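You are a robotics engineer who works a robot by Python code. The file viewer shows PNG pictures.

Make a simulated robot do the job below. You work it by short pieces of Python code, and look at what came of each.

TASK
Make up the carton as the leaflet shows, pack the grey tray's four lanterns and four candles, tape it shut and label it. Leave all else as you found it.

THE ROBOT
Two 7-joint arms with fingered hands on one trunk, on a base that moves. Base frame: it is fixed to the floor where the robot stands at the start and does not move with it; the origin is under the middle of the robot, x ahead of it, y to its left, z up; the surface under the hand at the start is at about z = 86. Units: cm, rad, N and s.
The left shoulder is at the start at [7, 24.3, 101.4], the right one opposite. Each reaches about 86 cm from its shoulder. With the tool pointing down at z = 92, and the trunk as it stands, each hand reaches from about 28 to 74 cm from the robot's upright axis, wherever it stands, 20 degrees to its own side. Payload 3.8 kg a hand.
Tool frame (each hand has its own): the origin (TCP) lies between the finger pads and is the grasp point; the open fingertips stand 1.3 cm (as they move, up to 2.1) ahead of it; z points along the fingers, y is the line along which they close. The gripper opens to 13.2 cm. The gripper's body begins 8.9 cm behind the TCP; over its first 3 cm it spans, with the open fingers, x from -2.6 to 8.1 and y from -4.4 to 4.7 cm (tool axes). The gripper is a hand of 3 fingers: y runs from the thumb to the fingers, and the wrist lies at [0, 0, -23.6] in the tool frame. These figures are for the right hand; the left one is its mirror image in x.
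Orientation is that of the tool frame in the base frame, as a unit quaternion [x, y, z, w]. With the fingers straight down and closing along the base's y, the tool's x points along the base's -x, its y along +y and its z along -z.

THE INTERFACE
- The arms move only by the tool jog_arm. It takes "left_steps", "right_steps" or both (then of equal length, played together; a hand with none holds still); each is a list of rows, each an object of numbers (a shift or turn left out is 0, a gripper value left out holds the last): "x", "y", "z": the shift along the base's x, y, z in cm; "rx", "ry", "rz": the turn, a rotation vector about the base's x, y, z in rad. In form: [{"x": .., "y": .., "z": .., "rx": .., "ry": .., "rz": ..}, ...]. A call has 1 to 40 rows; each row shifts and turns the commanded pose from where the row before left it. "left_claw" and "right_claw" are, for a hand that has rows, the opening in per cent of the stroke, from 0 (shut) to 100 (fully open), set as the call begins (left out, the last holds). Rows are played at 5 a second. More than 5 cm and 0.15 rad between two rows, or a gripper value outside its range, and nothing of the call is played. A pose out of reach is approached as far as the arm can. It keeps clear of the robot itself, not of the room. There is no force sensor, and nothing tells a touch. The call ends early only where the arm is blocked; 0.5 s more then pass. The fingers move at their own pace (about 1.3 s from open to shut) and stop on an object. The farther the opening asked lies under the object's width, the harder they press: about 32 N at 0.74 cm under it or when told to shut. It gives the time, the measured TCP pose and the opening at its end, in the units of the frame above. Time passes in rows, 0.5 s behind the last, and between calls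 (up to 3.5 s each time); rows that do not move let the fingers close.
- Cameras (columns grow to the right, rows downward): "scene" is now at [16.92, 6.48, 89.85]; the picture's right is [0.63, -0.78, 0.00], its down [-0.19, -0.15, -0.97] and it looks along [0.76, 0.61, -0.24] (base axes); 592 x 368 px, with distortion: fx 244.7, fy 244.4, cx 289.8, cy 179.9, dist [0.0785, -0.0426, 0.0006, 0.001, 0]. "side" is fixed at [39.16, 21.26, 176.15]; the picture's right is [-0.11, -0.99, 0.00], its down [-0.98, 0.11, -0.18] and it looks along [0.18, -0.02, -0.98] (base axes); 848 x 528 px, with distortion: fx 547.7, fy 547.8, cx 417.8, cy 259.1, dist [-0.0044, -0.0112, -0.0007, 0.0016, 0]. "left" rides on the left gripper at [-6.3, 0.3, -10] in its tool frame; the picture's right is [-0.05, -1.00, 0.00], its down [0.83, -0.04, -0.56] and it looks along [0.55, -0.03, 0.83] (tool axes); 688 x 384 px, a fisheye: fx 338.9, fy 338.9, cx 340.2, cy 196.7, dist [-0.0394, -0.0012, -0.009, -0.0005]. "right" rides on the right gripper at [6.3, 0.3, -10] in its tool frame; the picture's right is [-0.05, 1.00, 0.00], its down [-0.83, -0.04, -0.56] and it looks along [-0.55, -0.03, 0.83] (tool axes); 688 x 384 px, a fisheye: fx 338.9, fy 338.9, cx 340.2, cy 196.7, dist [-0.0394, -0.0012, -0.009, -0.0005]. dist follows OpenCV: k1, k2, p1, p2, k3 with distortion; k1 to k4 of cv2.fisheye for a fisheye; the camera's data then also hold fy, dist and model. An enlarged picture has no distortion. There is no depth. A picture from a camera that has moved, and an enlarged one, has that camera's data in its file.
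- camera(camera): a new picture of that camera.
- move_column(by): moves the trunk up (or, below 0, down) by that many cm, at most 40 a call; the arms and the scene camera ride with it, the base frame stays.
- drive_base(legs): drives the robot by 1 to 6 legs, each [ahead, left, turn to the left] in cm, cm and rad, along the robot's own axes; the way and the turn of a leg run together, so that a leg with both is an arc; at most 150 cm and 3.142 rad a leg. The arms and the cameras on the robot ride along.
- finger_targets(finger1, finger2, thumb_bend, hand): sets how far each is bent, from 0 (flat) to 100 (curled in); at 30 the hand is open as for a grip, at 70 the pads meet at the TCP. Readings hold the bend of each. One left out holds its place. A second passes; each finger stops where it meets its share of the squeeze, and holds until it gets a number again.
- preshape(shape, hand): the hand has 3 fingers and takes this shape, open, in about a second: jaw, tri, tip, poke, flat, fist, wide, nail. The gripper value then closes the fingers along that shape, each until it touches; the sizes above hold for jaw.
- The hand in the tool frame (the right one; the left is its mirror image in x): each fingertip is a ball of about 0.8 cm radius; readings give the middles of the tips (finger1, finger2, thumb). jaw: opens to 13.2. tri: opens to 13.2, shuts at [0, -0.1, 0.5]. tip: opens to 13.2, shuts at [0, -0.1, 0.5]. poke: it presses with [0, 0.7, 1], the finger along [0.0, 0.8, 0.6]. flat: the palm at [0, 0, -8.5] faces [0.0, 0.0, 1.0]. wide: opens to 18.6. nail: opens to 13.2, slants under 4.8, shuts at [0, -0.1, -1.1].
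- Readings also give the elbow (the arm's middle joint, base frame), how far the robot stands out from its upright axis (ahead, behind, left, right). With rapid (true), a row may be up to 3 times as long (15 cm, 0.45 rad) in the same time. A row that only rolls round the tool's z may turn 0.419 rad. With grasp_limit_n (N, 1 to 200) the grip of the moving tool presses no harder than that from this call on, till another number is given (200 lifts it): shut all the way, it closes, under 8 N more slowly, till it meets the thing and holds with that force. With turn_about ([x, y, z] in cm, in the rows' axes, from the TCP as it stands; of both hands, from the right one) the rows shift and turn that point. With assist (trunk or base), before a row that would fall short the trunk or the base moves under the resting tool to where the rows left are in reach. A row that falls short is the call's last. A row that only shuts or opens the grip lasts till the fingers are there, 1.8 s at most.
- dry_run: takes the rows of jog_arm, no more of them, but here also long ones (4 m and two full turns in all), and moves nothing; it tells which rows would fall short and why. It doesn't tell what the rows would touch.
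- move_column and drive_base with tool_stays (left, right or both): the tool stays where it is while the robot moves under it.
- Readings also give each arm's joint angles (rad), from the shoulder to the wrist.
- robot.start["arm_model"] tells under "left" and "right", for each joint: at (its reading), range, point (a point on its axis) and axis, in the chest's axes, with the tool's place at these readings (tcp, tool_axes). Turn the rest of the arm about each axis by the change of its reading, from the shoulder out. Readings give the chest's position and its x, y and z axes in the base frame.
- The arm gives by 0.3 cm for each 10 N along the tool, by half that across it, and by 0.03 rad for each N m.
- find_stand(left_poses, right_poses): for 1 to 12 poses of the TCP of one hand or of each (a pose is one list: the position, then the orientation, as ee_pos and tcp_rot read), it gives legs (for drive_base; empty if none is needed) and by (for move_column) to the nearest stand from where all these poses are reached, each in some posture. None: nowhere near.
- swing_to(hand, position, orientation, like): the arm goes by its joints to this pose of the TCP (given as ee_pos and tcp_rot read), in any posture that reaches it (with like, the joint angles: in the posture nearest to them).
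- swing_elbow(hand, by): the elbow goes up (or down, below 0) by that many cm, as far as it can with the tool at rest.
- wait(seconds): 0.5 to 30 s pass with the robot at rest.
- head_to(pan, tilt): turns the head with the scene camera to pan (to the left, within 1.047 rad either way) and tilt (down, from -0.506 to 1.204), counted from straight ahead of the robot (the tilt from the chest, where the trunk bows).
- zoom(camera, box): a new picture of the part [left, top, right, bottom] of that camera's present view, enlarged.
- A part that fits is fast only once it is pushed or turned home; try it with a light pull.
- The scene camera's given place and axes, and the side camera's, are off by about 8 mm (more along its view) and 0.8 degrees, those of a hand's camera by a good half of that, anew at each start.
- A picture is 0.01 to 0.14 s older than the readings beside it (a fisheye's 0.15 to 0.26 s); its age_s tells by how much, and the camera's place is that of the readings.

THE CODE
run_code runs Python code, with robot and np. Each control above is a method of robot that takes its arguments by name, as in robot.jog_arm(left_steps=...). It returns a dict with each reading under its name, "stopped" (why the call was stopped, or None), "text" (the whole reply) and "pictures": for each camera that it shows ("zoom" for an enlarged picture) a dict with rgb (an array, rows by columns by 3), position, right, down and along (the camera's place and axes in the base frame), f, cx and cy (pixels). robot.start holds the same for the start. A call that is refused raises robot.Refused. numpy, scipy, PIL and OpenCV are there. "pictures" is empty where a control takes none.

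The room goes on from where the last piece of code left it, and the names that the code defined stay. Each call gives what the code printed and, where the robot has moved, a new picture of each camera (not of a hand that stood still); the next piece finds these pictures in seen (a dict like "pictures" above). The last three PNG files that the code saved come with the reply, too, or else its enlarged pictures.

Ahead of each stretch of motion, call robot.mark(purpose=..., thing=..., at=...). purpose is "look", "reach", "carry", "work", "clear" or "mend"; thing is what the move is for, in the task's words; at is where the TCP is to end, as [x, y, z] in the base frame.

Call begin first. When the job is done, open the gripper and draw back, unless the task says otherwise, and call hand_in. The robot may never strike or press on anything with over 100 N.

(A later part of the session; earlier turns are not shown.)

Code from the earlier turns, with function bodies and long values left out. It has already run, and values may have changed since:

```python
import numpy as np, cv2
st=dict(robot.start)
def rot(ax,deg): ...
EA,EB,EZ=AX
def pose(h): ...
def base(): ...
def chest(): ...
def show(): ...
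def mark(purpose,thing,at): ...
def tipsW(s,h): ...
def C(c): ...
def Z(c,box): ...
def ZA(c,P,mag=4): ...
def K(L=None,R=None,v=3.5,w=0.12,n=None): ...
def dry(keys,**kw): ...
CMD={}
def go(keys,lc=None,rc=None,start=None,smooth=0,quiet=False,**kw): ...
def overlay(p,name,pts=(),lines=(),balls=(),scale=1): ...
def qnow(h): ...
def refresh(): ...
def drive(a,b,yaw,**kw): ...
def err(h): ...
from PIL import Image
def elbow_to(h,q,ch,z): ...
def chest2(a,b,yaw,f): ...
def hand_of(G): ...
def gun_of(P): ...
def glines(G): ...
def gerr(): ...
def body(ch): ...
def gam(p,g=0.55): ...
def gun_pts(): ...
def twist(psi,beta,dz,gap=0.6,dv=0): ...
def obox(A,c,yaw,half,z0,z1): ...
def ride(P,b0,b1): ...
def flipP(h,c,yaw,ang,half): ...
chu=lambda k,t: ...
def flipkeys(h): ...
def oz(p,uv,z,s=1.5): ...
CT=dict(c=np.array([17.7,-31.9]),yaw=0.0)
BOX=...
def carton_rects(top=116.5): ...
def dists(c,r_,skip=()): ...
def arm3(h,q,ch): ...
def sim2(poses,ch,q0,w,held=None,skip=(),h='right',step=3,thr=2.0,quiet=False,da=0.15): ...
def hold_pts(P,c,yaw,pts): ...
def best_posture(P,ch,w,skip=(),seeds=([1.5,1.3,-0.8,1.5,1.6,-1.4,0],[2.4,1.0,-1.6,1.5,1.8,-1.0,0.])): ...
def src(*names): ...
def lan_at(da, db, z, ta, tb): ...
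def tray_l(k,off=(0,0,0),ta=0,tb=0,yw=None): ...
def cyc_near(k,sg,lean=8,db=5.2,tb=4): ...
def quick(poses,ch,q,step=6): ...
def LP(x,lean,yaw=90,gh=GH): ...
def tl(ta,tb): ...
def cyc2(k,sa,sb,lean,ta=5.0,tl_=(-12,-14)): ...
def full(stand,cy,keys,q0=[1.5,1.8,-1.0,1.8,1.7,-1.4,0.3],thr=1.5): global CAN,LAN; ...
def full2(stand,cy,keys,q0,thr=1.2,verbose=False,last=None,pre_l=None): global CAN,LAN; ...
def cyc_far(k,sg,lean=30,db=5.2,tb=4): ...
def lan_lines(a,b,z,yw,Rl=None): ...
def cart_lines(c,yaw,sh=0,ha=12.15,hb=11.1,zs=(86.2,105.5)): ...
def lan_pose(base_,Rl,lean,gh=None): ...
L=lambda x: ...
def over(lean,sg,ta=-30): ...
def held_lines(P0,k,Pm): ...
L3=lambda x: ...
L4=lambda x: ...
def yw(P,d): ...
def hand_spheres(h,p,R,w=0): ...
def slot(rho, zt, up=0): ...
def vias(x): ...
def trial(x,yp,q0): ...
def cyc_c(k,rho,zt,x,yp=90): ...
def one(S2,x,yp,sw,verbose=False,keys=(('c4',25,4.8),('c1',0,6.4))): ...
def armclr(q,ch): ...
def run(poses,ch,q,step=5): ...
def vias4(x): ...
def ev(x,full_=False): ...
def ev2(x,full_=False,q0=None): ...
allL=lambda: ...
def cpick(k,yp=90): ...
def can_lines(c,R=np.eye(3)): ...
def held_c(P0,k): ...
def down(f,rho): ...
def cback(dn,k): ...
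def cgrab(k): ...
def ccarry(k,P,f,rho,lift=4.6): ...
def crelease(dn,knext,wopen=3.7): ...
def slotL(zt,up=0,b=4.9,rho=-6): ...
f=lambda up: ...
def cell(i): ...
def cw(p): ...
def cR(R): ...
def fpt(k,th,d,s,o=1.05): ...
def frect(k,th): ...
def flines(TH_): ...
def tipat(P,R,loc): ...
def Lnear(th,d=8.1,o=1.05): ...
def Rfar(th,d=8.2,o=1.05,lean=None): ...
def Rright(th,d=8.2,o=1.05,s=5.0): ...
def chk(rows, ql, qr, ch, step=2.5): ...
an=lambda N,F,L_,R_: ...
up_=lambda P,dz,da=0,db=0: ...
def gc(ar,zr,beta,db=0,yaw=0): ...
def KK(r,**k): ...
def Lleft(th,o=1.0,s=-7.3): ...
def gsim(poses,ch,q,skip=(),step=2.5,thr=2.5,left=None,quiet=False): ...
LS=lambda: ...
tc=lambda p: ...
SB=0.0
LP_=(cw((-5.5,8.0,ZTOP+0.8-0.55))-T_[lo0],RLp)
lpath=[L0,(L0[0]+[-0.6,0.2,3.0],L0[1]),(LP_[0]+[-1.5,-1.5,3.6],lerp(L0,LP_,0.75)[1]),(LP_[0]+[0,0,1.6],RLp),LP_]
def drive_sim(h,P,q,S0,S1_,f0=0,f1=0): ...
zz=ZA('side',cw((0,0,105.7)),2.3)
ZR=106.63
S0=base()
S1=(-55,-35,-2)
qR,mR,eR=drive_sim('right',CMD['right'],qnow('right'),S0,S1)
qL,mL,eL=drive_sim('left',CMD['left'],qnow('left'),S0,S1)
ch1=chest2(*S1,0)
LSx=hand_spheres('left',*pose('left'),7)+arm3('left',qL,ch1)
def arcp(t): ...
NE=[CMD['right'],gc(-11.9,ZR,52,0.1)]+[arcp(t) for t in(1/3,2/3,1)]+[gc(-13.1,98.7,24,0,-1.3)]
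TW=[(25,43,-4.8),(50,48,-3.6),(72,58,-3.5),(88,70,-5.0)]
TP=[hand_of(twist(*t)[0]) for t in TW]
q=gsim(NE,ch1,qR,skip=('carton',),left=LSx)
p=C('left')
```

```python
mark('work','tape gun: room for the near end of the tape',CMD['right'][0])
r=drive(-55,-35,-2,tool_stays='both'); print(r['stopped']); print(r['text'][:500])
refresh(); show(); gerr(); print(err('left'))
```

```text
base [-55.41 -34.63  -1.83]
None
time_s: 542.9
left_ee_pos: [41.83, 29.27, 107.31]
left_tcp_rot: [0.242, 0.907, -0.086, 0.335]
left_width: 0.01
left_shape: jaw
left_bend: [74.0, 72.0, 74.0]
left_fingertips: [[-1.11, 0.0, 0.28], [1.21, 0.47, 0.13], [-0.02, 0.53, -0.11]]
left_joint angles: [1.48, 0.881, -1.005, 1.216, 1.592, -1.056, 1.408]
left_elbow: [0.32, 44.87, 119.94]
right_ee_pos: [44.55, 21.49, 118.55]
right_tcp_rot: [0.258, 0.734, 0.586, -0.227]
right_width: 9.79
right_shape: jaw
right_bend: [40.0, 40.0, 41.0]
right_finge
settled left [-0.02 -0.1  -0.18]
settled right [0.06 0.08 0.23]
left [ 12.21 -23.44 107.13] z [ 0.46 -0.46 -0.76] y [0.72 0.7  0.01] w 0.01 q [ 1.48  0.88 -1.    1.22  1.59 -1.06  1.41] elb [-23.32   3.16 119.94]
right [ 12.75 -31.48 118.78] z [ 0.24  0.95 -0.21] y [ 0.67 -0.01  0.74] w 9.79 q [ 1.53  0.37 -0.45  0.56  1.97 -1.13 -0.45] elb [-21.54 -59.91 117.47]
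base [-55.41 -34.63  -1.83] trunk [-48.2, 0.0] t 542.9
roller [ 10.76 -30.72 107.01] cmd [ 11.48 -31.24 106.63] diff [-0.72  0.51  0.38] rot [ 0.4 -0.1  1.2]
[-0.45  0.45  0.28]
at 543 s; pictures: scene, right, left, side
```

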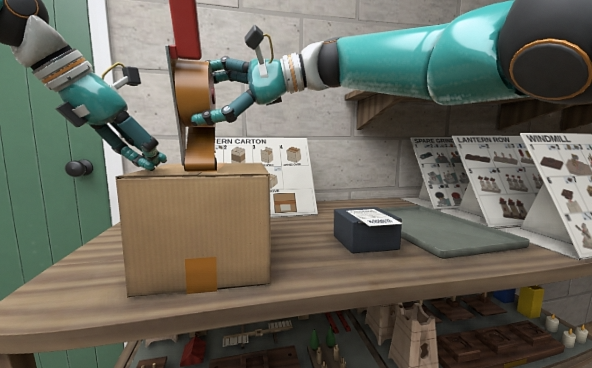

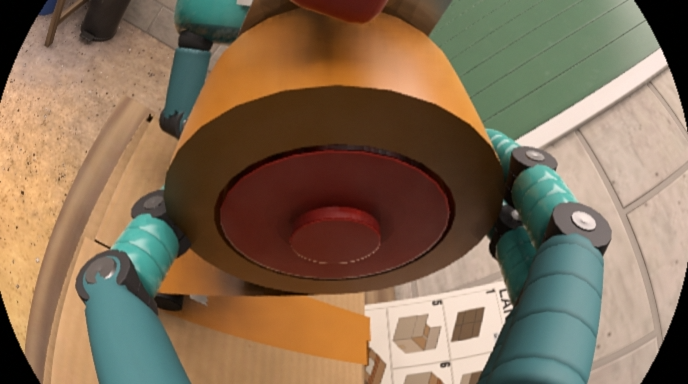

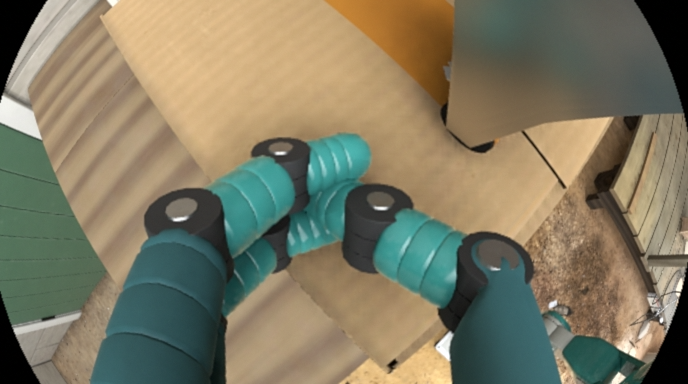

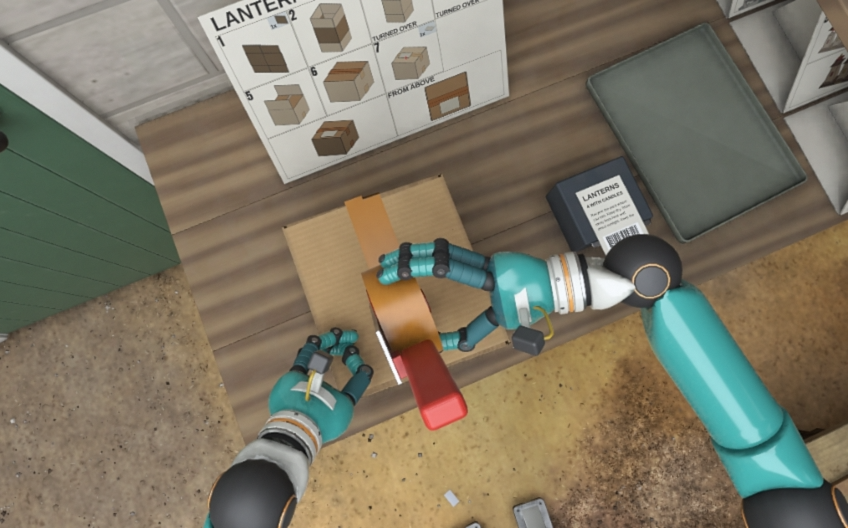

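```python
def rebase(P,St,Sa):
    Rz=rot(EZ,Sa[2]-St[2]); return (np.r_[Sa[0],Sa[1],0]+Rz@(P[0]-np.r_[St[0],St[1],0]),Rz@P[1])
for h in('left','right'): CMD[h]=rebase(CMD[h],(-55,-35,-2),base())
gerr(); print(err('left'))
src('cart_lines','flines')
G=gun_of(pose('right'))
def box_lines(z0=86.2,z1=105.62,A=12.25,B=11.2):
    c=[(-A,-B),(-A,B),(A,B),(A,-B)]; L=[]
    for z in(z0,z1):
        P=[cw((x,y,z)) for x,y in c]; L+=list(zip(P,P[1:]+P[:1]))
    L+=[(cw((x,y,z0)),cw((x,y,z1))) for x,y in c]; L.append((cw((-A,0,z1)),cw((A,0,z1))))
    return L
p=ZA('scene',cw((-12,0,102)),2.5); overlay(p,'a.png',lines=glines(G)+box_lines())
p=ZA('left',G[0],2.5); overlay(p,'b.png',lines=glines(G)+box_lines())
p=ZA('right',G[0],2.2); overlay(p,'c.png',lines=glines(G)+box_lines())
```

```text
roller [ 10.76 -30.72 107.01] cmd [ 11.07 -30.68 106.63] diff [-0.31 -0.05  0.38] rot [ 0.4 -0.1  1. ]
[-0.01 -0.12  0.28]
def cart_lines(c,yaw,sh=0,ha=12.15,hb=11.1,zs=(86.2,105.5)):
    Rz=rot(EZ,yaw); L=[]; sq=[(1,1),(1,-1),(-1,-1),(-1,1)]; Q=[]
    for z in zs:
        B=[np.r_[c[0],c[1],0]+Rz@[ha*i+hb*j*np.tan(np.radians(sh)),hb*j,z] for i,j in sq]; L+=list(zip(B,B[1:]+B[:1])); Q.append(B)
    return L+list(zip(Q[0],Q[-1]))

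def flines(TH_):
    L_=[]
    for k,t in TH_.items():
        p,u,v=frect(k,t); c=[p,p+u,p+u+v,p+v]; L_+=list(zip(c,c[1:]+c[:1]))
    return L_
at 543 s; pictures: a.png, b.png, c.png
```

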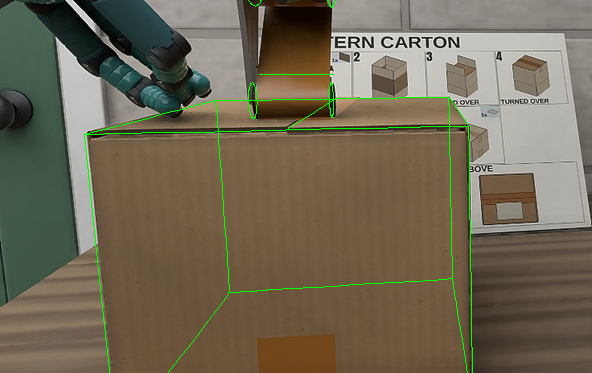

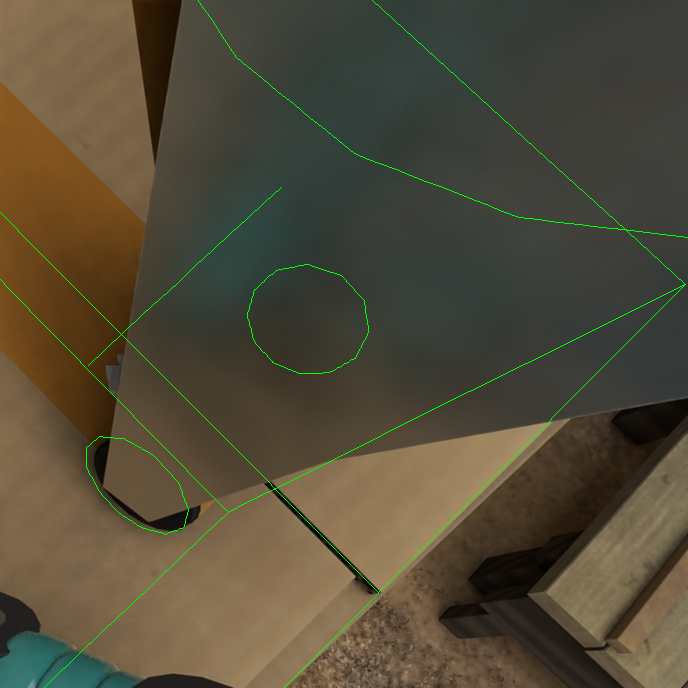

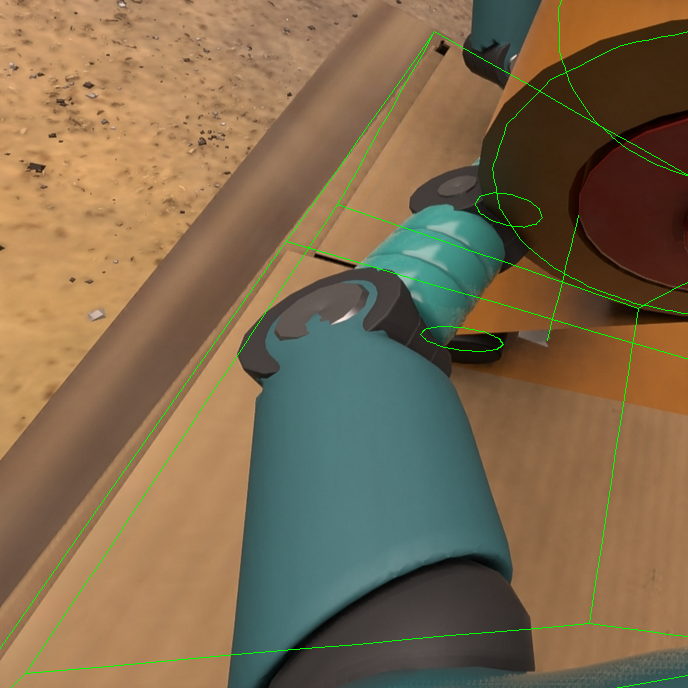

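```python
def arcp(t):
    an=np.radians(90*t); return gc(-11.9-1.28*np.sin(an),105.35+1.28*np.cos(an),52-26*t,0.0,-0.7-1.2*t)
kk=[K(L=(CMD['left'][0]+[0,0,-0.2],CMD['left'][1]),R=gc(-11.9,ZR,52,0.05,-0.7),v=1.3,w=0.08)]+[K(R=arcp(t),w=0.09) for t in(1/3,2/3,1)]+[K(R=gc(-13.15,103.6,25,0,-1.9),v=0.9)]
r=dry(kk,start=CMD.copy())
if 'every row is in reach' in r['text']:
    mark('work','tape along the top seam and down the near wall',kk[-1]['right'][0])
    go(kk,start=CMD.copy()); refresh(); gerr(); print(err('left'),st['right_fingertips'], tc(gun_of(pose('right'))[0]))
    G=gun_of(pose('right'))
    p=ZA('scene',cw((-12,0,103)),3); overlay(p,'a.png',scale=2)
    p=ZA('left',cw((-12,0,105)),2.5); overlay(p,'b.png',lines=glines(G)+box_lines())
    p=ZA('right',G[0],2.2); overlay(p,'c.png',lines=glines(G)+box_lines())
```

```text
17 rows: every row is in reach
left fingertips at the last pose, as now bent (base frame): [[42.8, 28.7, 107.9], [41.3, 30.1, 106.5], [42.0, 29.7, 107.4]]
right fingertips at the last pose, as now bent (base frame): [[28.2, 17.7, 119.4], [30.5, 17.5, 119.6], [29.9, 17.5, 108.0]]
left err [-0.06  0.08  0.59] 0.6 deg
right err [-0.52 -0.13  0.13] 1.3 deg
settled left [-0.08 -0.19 -0.01]
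settled right [-0.01  0.01  0.26]
roller [  3.68 -31.25 103.9 ] cmd [  4.33 -31.18 103.6 ] diff [-0.66 -0.06  0.3 ] rot [-0.3  0.7  1. ]
[-0.14 -0.11  0.59] [[1.19, 5.57, 0.51], [-1.19, 5.6, 0.71], [0.06, -5.89, 0.43]] [-13.81  -0.08 103.9 ]
at 547 s; pictures: scene, right, side, a.png, b.png, c.png
```

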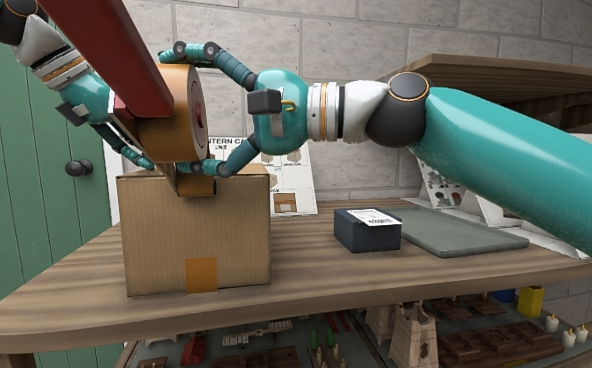

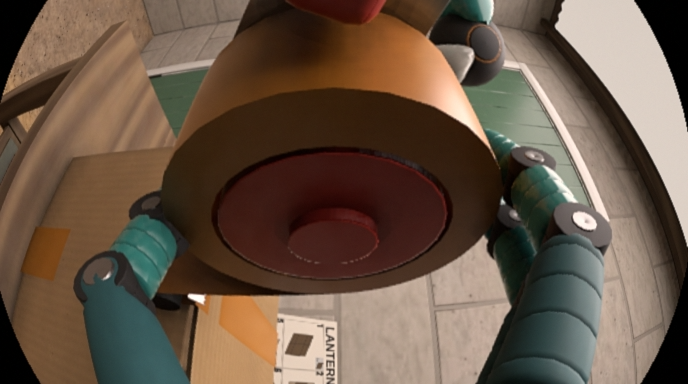

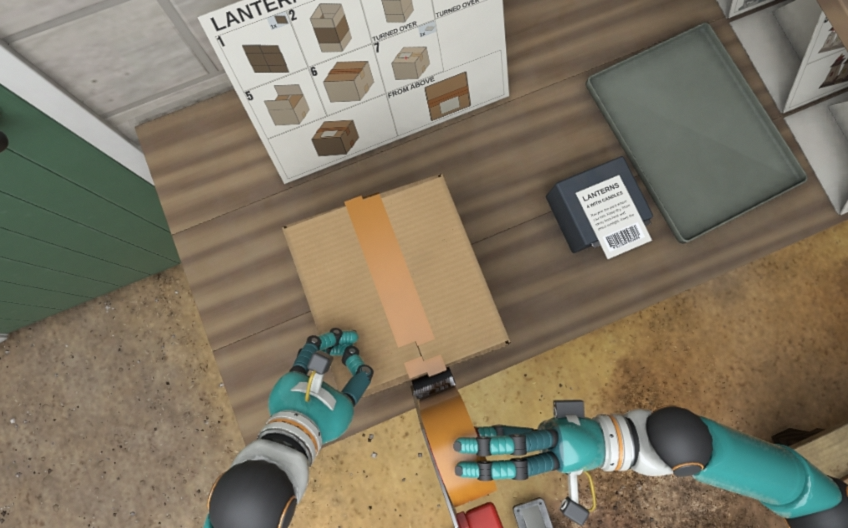

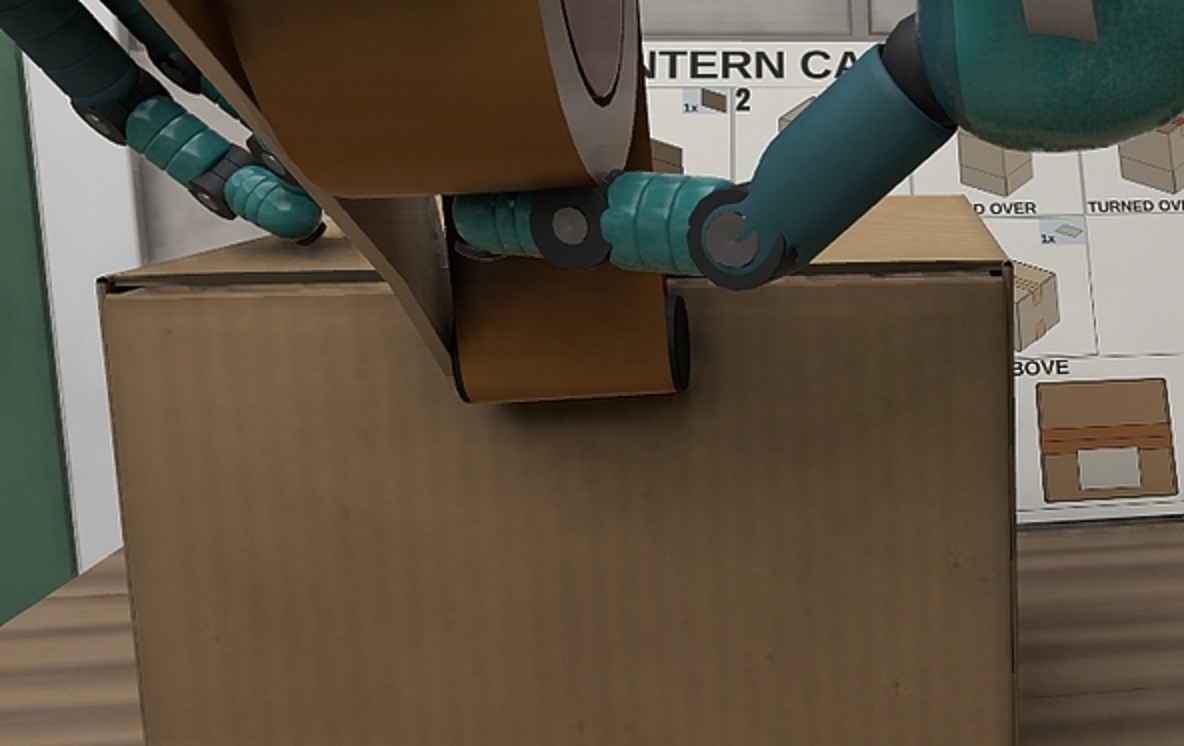

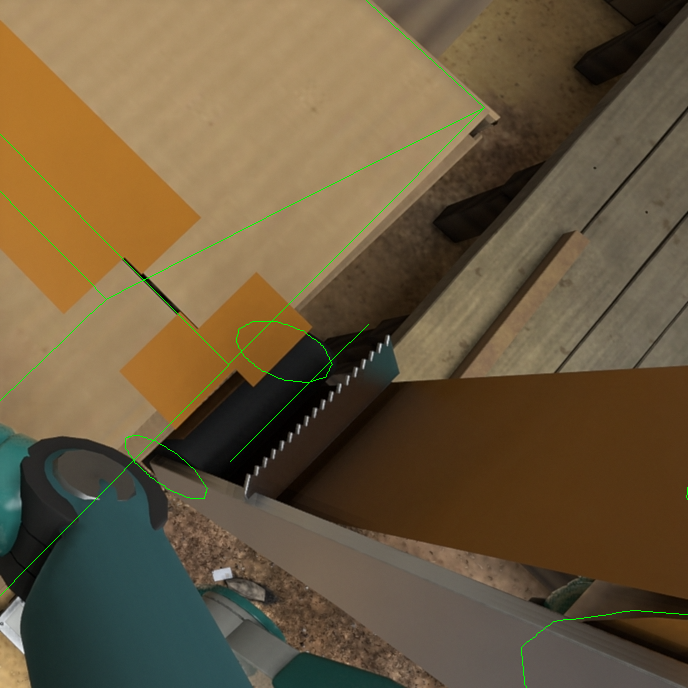

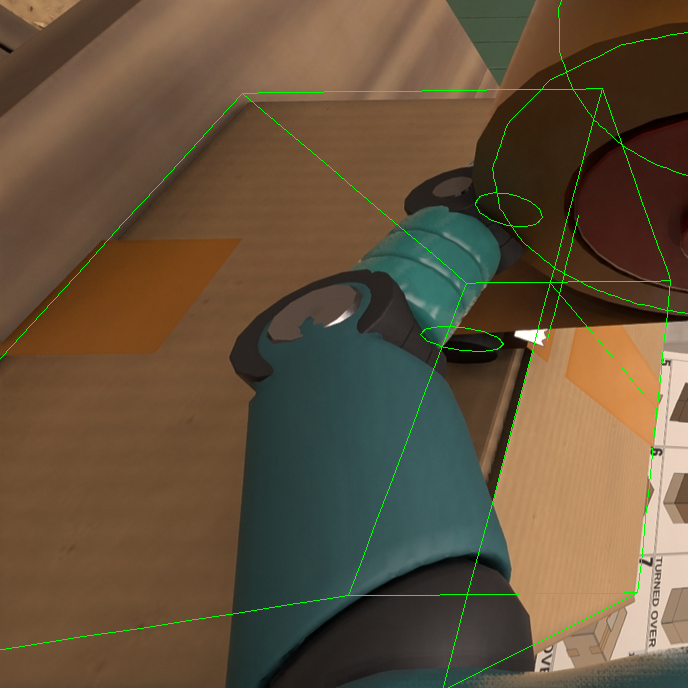

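```python
def arcq(t,r=1.28,b0=52,b1=26,z0=105.35):
    an=np.radians(90*t); return gc(-11.9-r*np.sin(an),z0+r*np.cos(an),b0+(b1-b0)*t,0.0,-0.9-1.2*t)
kk=[K(R=arcq(1,1.75,46,30),v=1.5,w=0.1)]+[K(R=arcq(t,1.75,46,30),w=0.1) for t in(2/3,1/3,0)]+[K(R=gc(-9.6,106.9,48,0,-0.9),v=1.3),K(R=gc(-8.6,106.2,48,0,-0.9),n=2)]
r=dry(kk,start=CMD.copy())
if 'every row is in reach' in r['text']:
    mark('mend','tape along the top seam',kk[-1]['right'][0])
    go(kk,start=CMD.copy()); refresh(); gerr(); print(err('left'),st['right_fingertips'], tc(gun_of(pose('right'))[0]))
    G=gun_of(pose('right'))
    p=ZA('scene',cw((-12,0,105)),4); overlay(p,'a.png',scale=2)
    p=ZA('left',cw((-10,0,105.6)),2.5); overlay(p,'b.png',lines=glines(G))
    p=ZA('right',G[0],2.2); overlay(p,'c.png',lines=glines(G))
```

```text
10 rows: every row is in reach
right fingertips at the last pose, as now bent (base frame): [[39.0, 20.3, 123.9], [41.3, 20.2, 123.2], [36.3, 19.0, 112.8]]
right err [-0.35 -0.09  0.61] 1.0 deg
settled left [-0.08 -0.18 -0.01]
settled right [-0.17 -0.06  0.2 ]
roller [  8.39 -31.31 107.02] cmd [  8.88 -31.28 106.2 ] diff [-0.49 -0.03  0.82] rot [ 0.4 -0.2  0.9]
[-0.12 -0.1   0.58] [[1.19, 5.68, 0.42], [-1.19, 5.6, 0.71], [0.06, -5.89, 0.43]] [ -9.09  -0.04 107.02]
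at 550 s; pictures: scene, right, side, a.png, b.png, c.png
```

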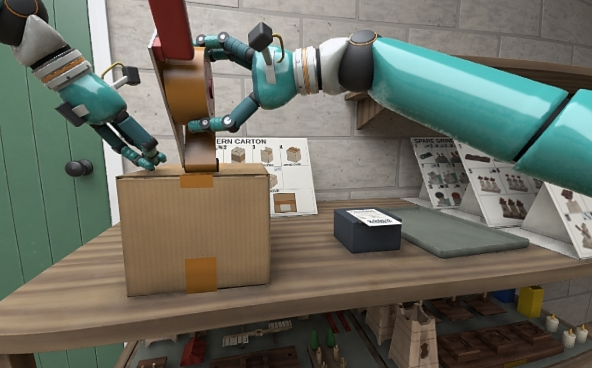

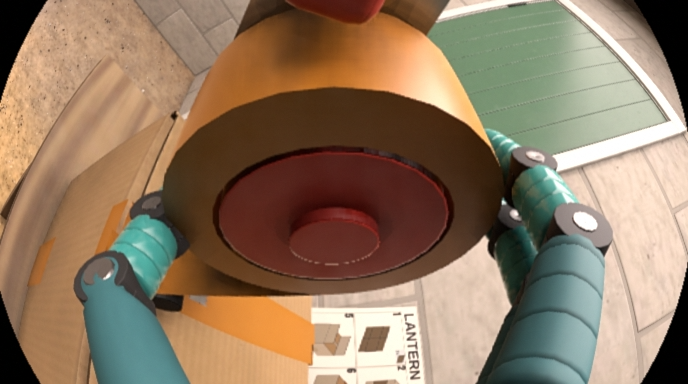

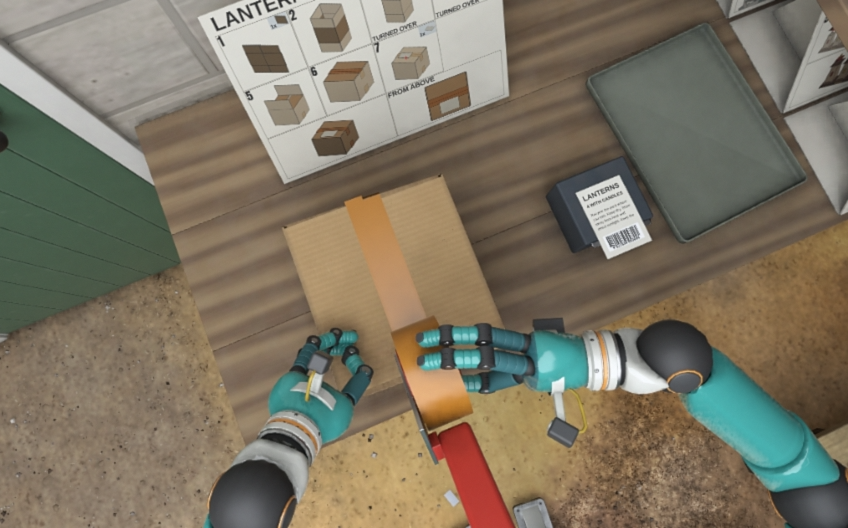

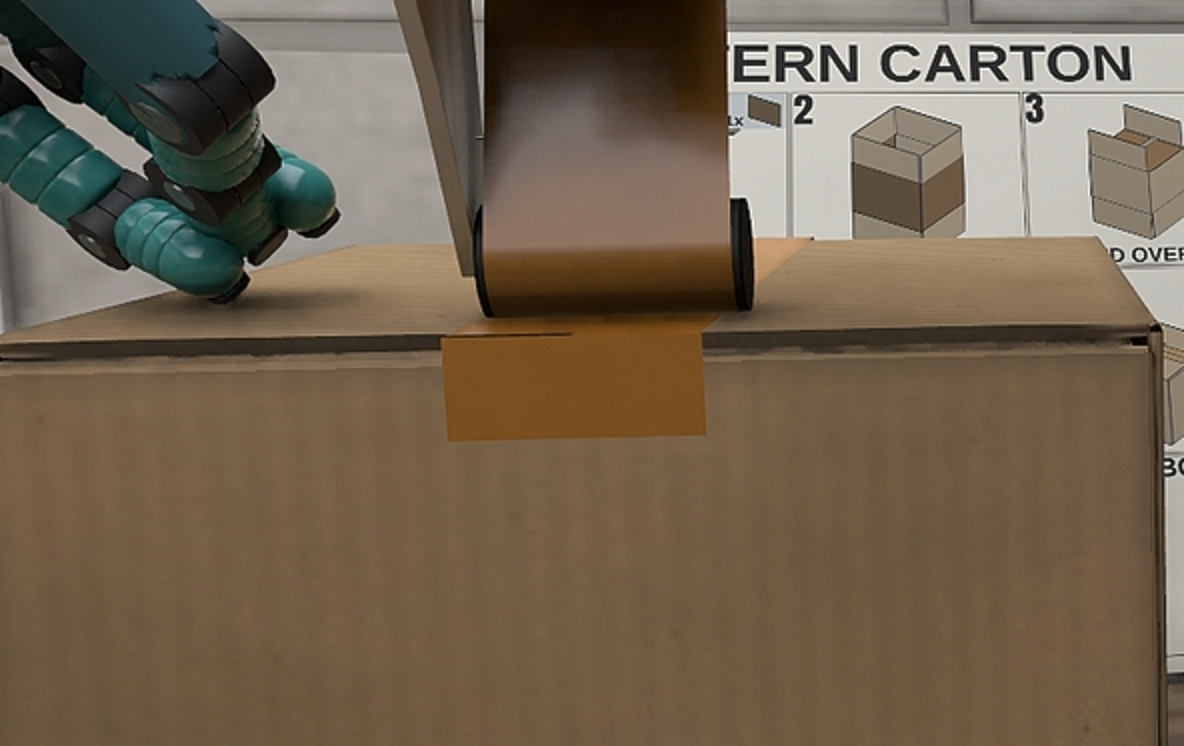

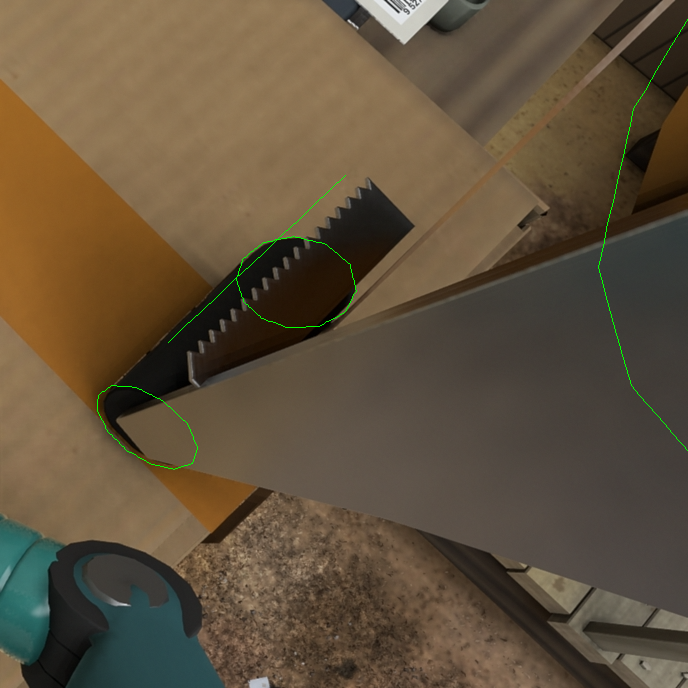

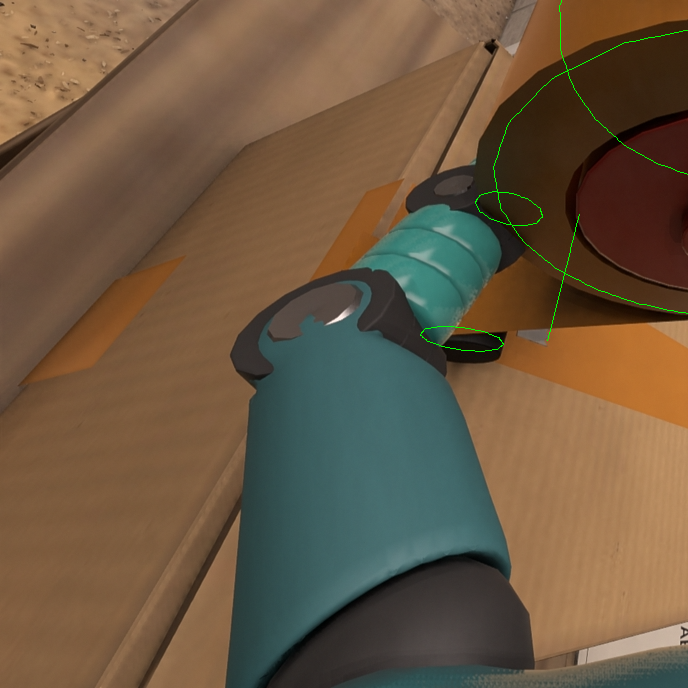

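```python
def arcq2(t):
    an=np.radians(90*t); return gc(-11.7-1.38*np.sin(an),105.1+1.22*np.cos(an),46-20*t,0.0,-0.9-1.2*t)
kk=[K(R=arcq2(0),v=1.1)]+[K(R=arcq2(t),w=0.09) for t in(1/3,2/3,1)]+[K(R=gc(-13.08,99.6,24,0,-2.1),v=0.95)]
r=dry(kk,start=CMD.copy())
if 'every row is in reach' in r['text']:
    mark('work','tape tail down the near wall',kk[-1]['right'][0])
    go(kk,start=CMD.copy()); refresh(); gerr(); print(err('left'),st['right_fingertips'], tc(gun_of(pose('right'))[0])); show()
    G=gun_of(pose('right'))
    p=ZA('scene',cw((-12,0,102)),4); overlay(p,'a.png',scale=2)
    p=ZA('left',cw((-10,0,105.6)),2.0); overlay(p,'b.png',lines=glines(G))
    p=ZA('right',G[0],2.2); overlay(p,'c.png',lines=glines(G))
```

```text
17 rows: every row is in reach
right fingertips at the last pose, as now bent (base frame): [[27.9, 17.7, 115.3], [30.3, 17.5, 115.5], [29.9, 17.5, 103.9]]
right err [-0.51 -0.13  0.29] 1.8 deg
settled left [-0.08 -0.18 -0.01]
settled right [-0.04 -0.17 -0.02]
roller [  3.68 -31.43  99.74] cmd [  4.4  -31.18  99.6 ] diff [-0.72 -0.24  0.14] rot [-0.6  1.   1.3]
[-0.14 -0.1   0.59] [[1.19, 5.68, 0.42], [-1.19, 5.6, 0.71], [0.06, -5.89, 0.43]] [-13.8   -0.26  99.74]
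left [ 12.09 -23.42 107.24] z [ 0.46 -0.46 -0.76] y [0.72 0.7  0.01] w 0.01 q [ 1.48  0.89 -1.    1.22  1.59 -1.06  1.41] elb [-23.53   3.36 120.08]
right [ -3.25 -31.74 109.49] z [0.36 0.93 0.01] y [-0.05  0.01  1.  ] w 9.63 q [ 0.8   0.54 -0.48  1.76  1.67 -0.6  -0.76] elb [-32.77 -71.93  98.31]
base [-55.41 -34.63  -1.83] trunk [-48.2, 0.0] t 553.8
at 554 s; pictures: scene, right, side, a.png, b.png, c.png
```

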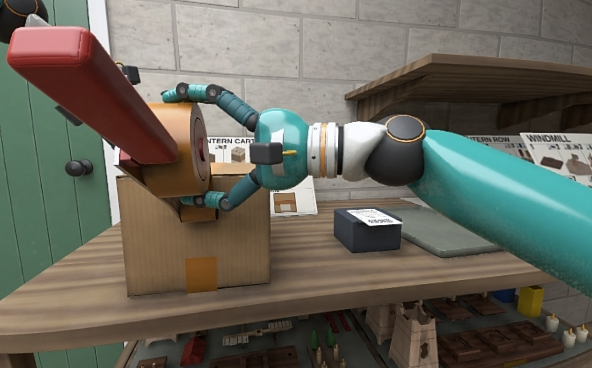

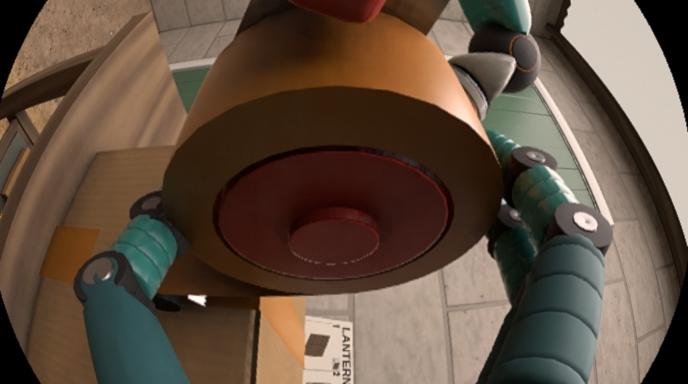

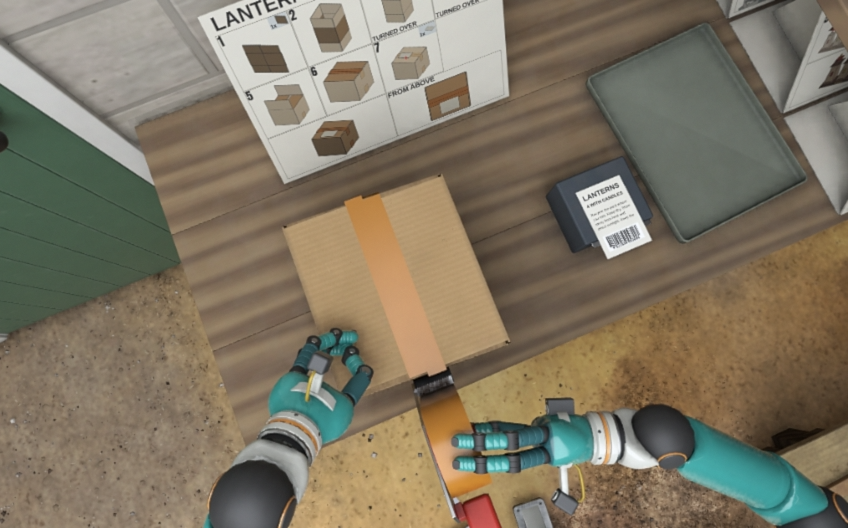

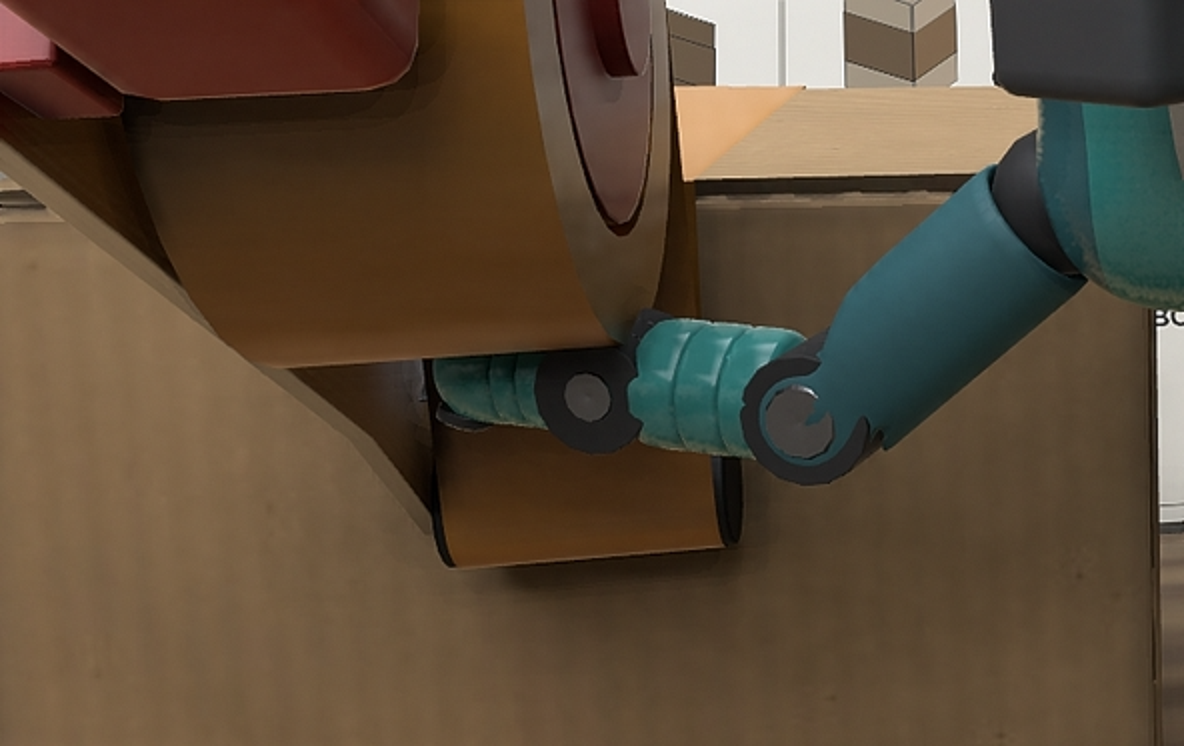

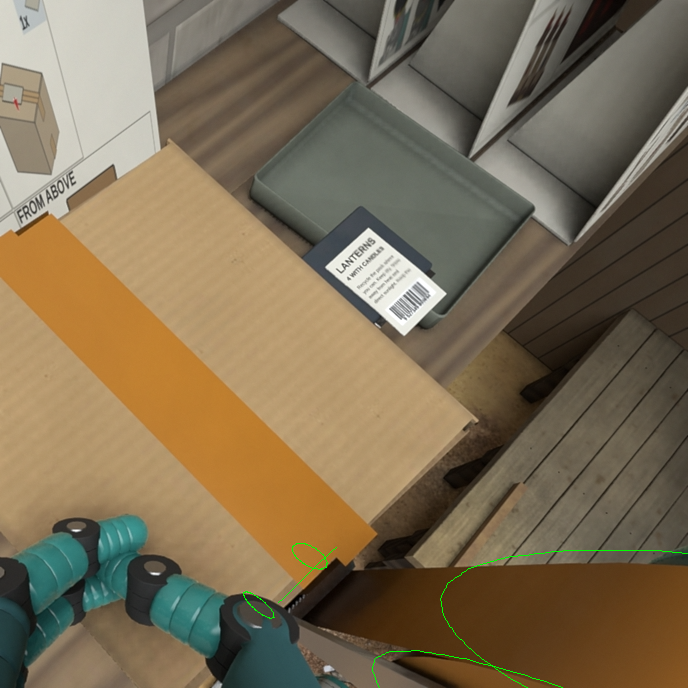

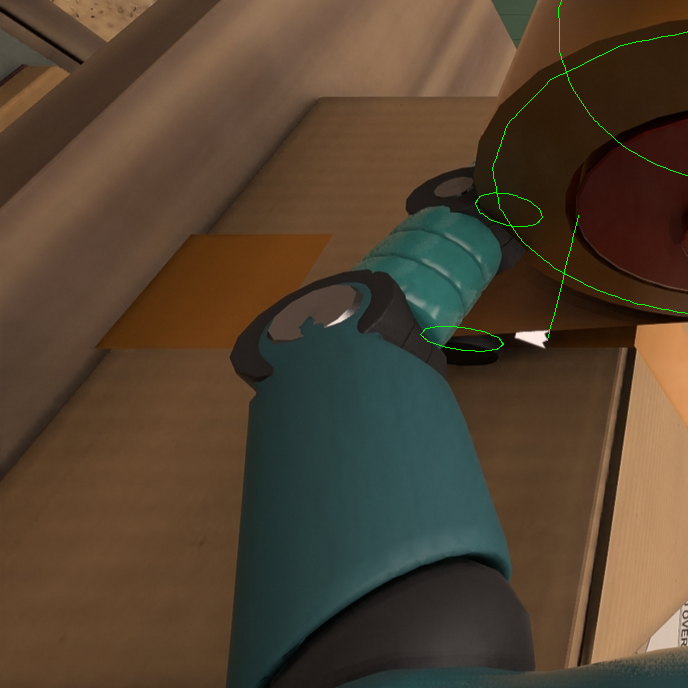

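```python
SA=cw((-12.4,0,98.9)); Rc_=rot(EZ,CT['yaw']-1.3)
TW=[(25,43,-4.8),(50,48,-3.6),(72,58,-3.5),(88,70,-5.0)]
TP=[hand_of(twist(*t)[0]) for t in TW]
for t in TW: print(twist(*t)[0][0].round(1),np.round(twist(*t)[1:],1))
q=gsim([CMD['right']]+TP,chest(),qnow('right'),skip=('carton',),left=LS())
r=dry([K(R=p,w=0.11) for p in TP],start=CMD.copy(),smooth=1)
for dz in (3,6,9,12,15):
    q0=elbow_to('right',qnow('right'),chest(),98.3+dz); print('elbow +',dz,q0.round(2))
    q=gsim([CMD['right']]+TP,chest(),q0,skip=('carton',),left=LS())
print('trunk -11'); q0=drive_sim('right',CMD['right'],qnow('right'),base(),base(),0,0.72); print(q0)
q=gsim([CMD['right']]+TP,chest2(*base(),0.72),q0[0],skip=('carton',),left=LS())
```

```text
[  1.9 -30.5  94.1] [67.9  5.8  0.9]
[  0.9 -30.1  95.3] [71.6  5.7  2.7]
[  0.6 -29.8  95.4] [51.   5.8  3.9]
[  1.4 -29.8  93.9] [21.5  6.4  3.7]
[ -1.6 -29.5 105.5] [ 0.61  0.18 -0.41  1.93  0.48 -0.75  0.24] m 0.58 e 0.0 [-37. -62.  91.] {}
[ -1.2 -28.4 107. ] [ 0.49 -0.3  -0.41  1.94 -0.34 -0.91  0.46] m 0.10 e 0.0 [-43. -48.  90.] {}
[ -0.2 -29.5 107.3] [ 0.6  -0.4  -0.48  1.76 -0.89 -1.11  1.04] m 0.00 e 0.0 [-42. -44.  93.] {}
[  0.7 -31.8 105.7] [ 0.71 -0.4  -0.48  1.6  -1.07 -1.31  1.47] m 0.00 e 0.0 [-39. -44.  95.] {'left': (0.3, 'plate', 'f')}
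18 rows: right hand would fall short: row 11 (row 11: the arm would meet the robot's body; short by 0.2 cm and 0.087 rad; another posture of the arm reaches the last pose; with assist the robot looks for a place from which the rows are in reach)
right fingertips at the last pose, as now bent (base frame): [[34.5, 15.0, 111.1], [34.3, 13.2, 109.5], [32.1, 21.5, 101.7]]
elbow + 3 [ 0.86  0.65 -0.6   1.76  1.8  -0.47 -0.8 ]
[ -1.6 -29.5 105.5] [ 0.63  0.23 -0.46  1.93  0.46 -0.72  0.32] m 0.58 e 0.0 [-37. -64.  92.] {}
[ -1.2 -28.4 107. ] [ 0.52 -0.25 -0.44  1.94 -0.34 -0.93  0.53] m 0.15 e 0.0 [-42. -49.  90.] {}
[ -0.2 -29.5 107.3] [ 0.6  -0.4  -0.48  1.76 -0.89 -1.11  1.04] m 0.00 e 0.0 [-42. -44.  93.] {}
[  0.7 -31.8 105.7] [ 0.71 -0.4  -0.48  1.6  -1.07 -1.31  1.47] m 0.00 e 0.0 [-39. -44.  95.] {'left': (0.3, 'plate', 'f')}
elbow + 6 [ 0.94  0.74 -0.75  1.76  2.   -0.34 -0.91]
[ -1.6 -29.5 105.5] [ 1.53  0.82 -1.64  1.96  2.67  0.72 -0.83] m 0.20 e 0.0 [-25. -73. 119.] {}
[ -1.2 -28.4 107. ] [ 1.    0.37 -0.96  1.96  2.86  1.22 -1.68] m 0.00 e 0.7 [-28. -64. 100.] {}
[ -0.2 -29.5 107.3] [ 1.03  0.11 -0.9   1.78  2.66  1.57 -1.55] m 0.06 e 0.0 [-29. -56.  99.] {}
[  0.7 -31.8 105.7] [ 1.02 -0.02 -0.83  1.62  2.51  1.7  -1.33] m 0.26 e 0.0 [-30. -52.  99.] {'left': (0.3, 'plate', 'f')}
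elbow + 9 [ 1.02  0.82 -0.89  1.77  2.3  -0.24 -1.14]
[ -1.6 -29.5 105.5] [ 1.4   0.82 -1.48  1.96  2.74  0.66 -1.03] m 0.12 e 0.0 [-25. -74. 115.] {}
[ -1.2 -28.4 107. ] [ 1.    0.37 -0.96  1.96  2.86  1.22 -1.68] m 0.00 e 0.7 [-28. -64. 100.] {}
[ -0.2 -29.5 107.3] [ 1.03  0.11 -0.9   1.78  2.66  1.57 -1.55] m 0.06 e 0.0 [-29. -56.  99.] {}
[  0.7 -31.8 105.7] [ 1.02 -0.02 -0.83  1.62  2.51  1.7  -1.33] m 0.26 e 0.0 [-30. -52.  99.] {'left': (0.3, 'plate', 'f')}
elbow + 12 [ 1.12  0.88 -1.04  1.77  2.84 -0.18 -1.61]
[ -1.6 -29.5 105.5] [ 1.24  0.79 -1.28  1.96  2.86  0.61 -1.29] m 0.00 e 0.0 [-27. -74. 111.] {}
[ -1.2 -28.4 107. ] [ 1.    0.37 -0.96  1.96  2.86  1.22 -1.68] m 0.00 e 0.7 [-28. -64. 100.] {}
[ -0.2 -29.5 107.3] [ 1.03  0.11 -0.9   1.78  2.66  1.57 -1.55] m 0.06 e 0.0 [-29. -56.  99.] {}
[  0.7 -31.8 105.7] [ 1.02 -0.02 -0.83  1.62  2.51  1.7  -1.33] m 0.26 e 0.0 [-30. -52.  99.] {'left': (0.3, 'plate', 'f')}
elbow + 15 [ 1.12  0.88 -1.04  1.77  2.86 -0.18 -1.63]
[ -1.6 -29.5 105.5] [ 1.24  0.79 -1.28  1.96  2.86  0.61 -1.29] m 0.00 e 0.0 [-27. -74. 111.] {}
[ -1.2 -28.4 107. ] [ 1.    0.37 -0.96  1.96  2.86  1.22 -1.68] m 0.00 e 0.7 [-28. -64. 100.] {}
[ -0.2 -29.5 107.3] [ 1.03  0.11 -0.9   1.78  2.66  1.57 -1.55] m 0.06 e 0.0 [-29. -56.  99.] {}
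[  0.7 -31.8 105.7] [ 1.02 -0.02 -0.83  1.62  2.51  1.7  -1.33] m 0.26 e 0.0 [-30. -52.  99.] {'left': (0.3, 'plate', 'f')}
trunk -11
(array([ 1.2 ,  0.71, -0.35,  2.03,  1.33, -0.67, -0.16]), np.float64(0.48), np.float64(0.0))
[ -1.6 -29.5 105.5] [ 1.14  0.38 -0.38  2.22  0.42 -1.11  0.62] m 0.30 e 0.0 [-25. -64.  85.] {}
[ -1.2 -28.4 107. ] [ 1.24  0.08 -0.54  2.18 -0.24 -1.51  0.87] m 0.28 e 0.0 [-25. -54.  85.] {}
[ -0.2 -29.5 107.3] [ 1.34 -0.1  -0.57  1.98 -0.64 -1.73  1.09] m 0.28 e 0.0 [-25. -47.  87.] {}
[  0.7 -31.8 105.7] [ 1.35 -0.19 -0.54  1.83 -0.86 -1.8   1.34] m 0.20 e 0.0 [-26. -45.  88.] {'left': (0.3, 'plate', 'f')}
at 554 s; pictures: scene, side
```

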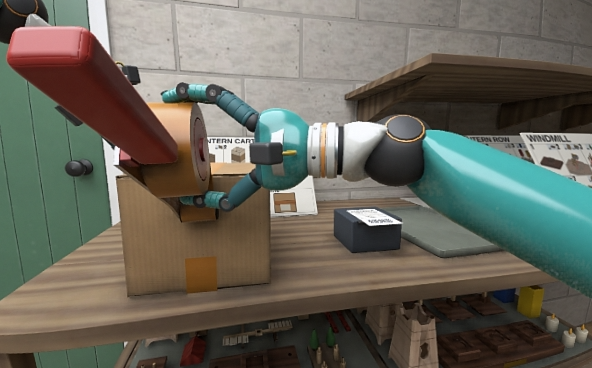

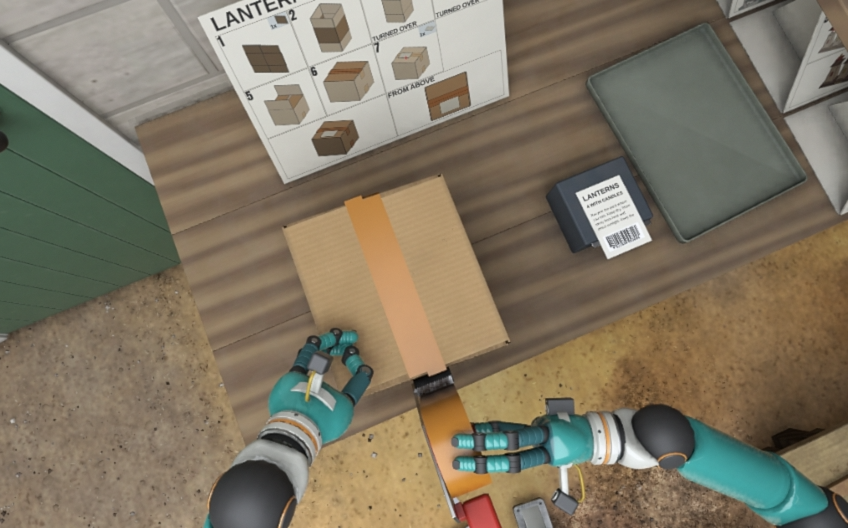

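```python
mark('work','cut the tape',TP[0][0])
go([K(R=TP[0],w=0.11,v=2)],start=CMD.copy()); refresh(); gerr(); print(err('left'),st['right_fingertips'])
def look3():
    G=gun_of(pose('right'))
    p=ZA('scene',cw((-12.3,0,99)),4); gam(p,0.7).resize((1184,746)).save('a.png')
    p=ZA('left',cw((-14,0,100)),3.0); gam(p,0.7).save('b.png')
    p=Z('right',[130,230,330,384]); gam(p,0.6).save('c.png')
look3()
```

```text
right err [-0.43 -0.13  0.37] 1.1 deg
settled left [-0.09 -0.19 -0.01]
settled right [-0.03 -0.08  0.17]
roller [  1.39 -30.63  94.63] cmd [  1.86 -30.53  94.1 ] diff [-0.47 -0.11  0.53] rot [0.2 0.1 1.1]
[-0.11 -0.1   0.58] [[1.19, 5.68, 0.42], [-1.22, 5.67, 0.58], [0.06, -5.89, 0.43]]
at 556 s; pictures: scene, right, side, a.png, b.png, c.png
```

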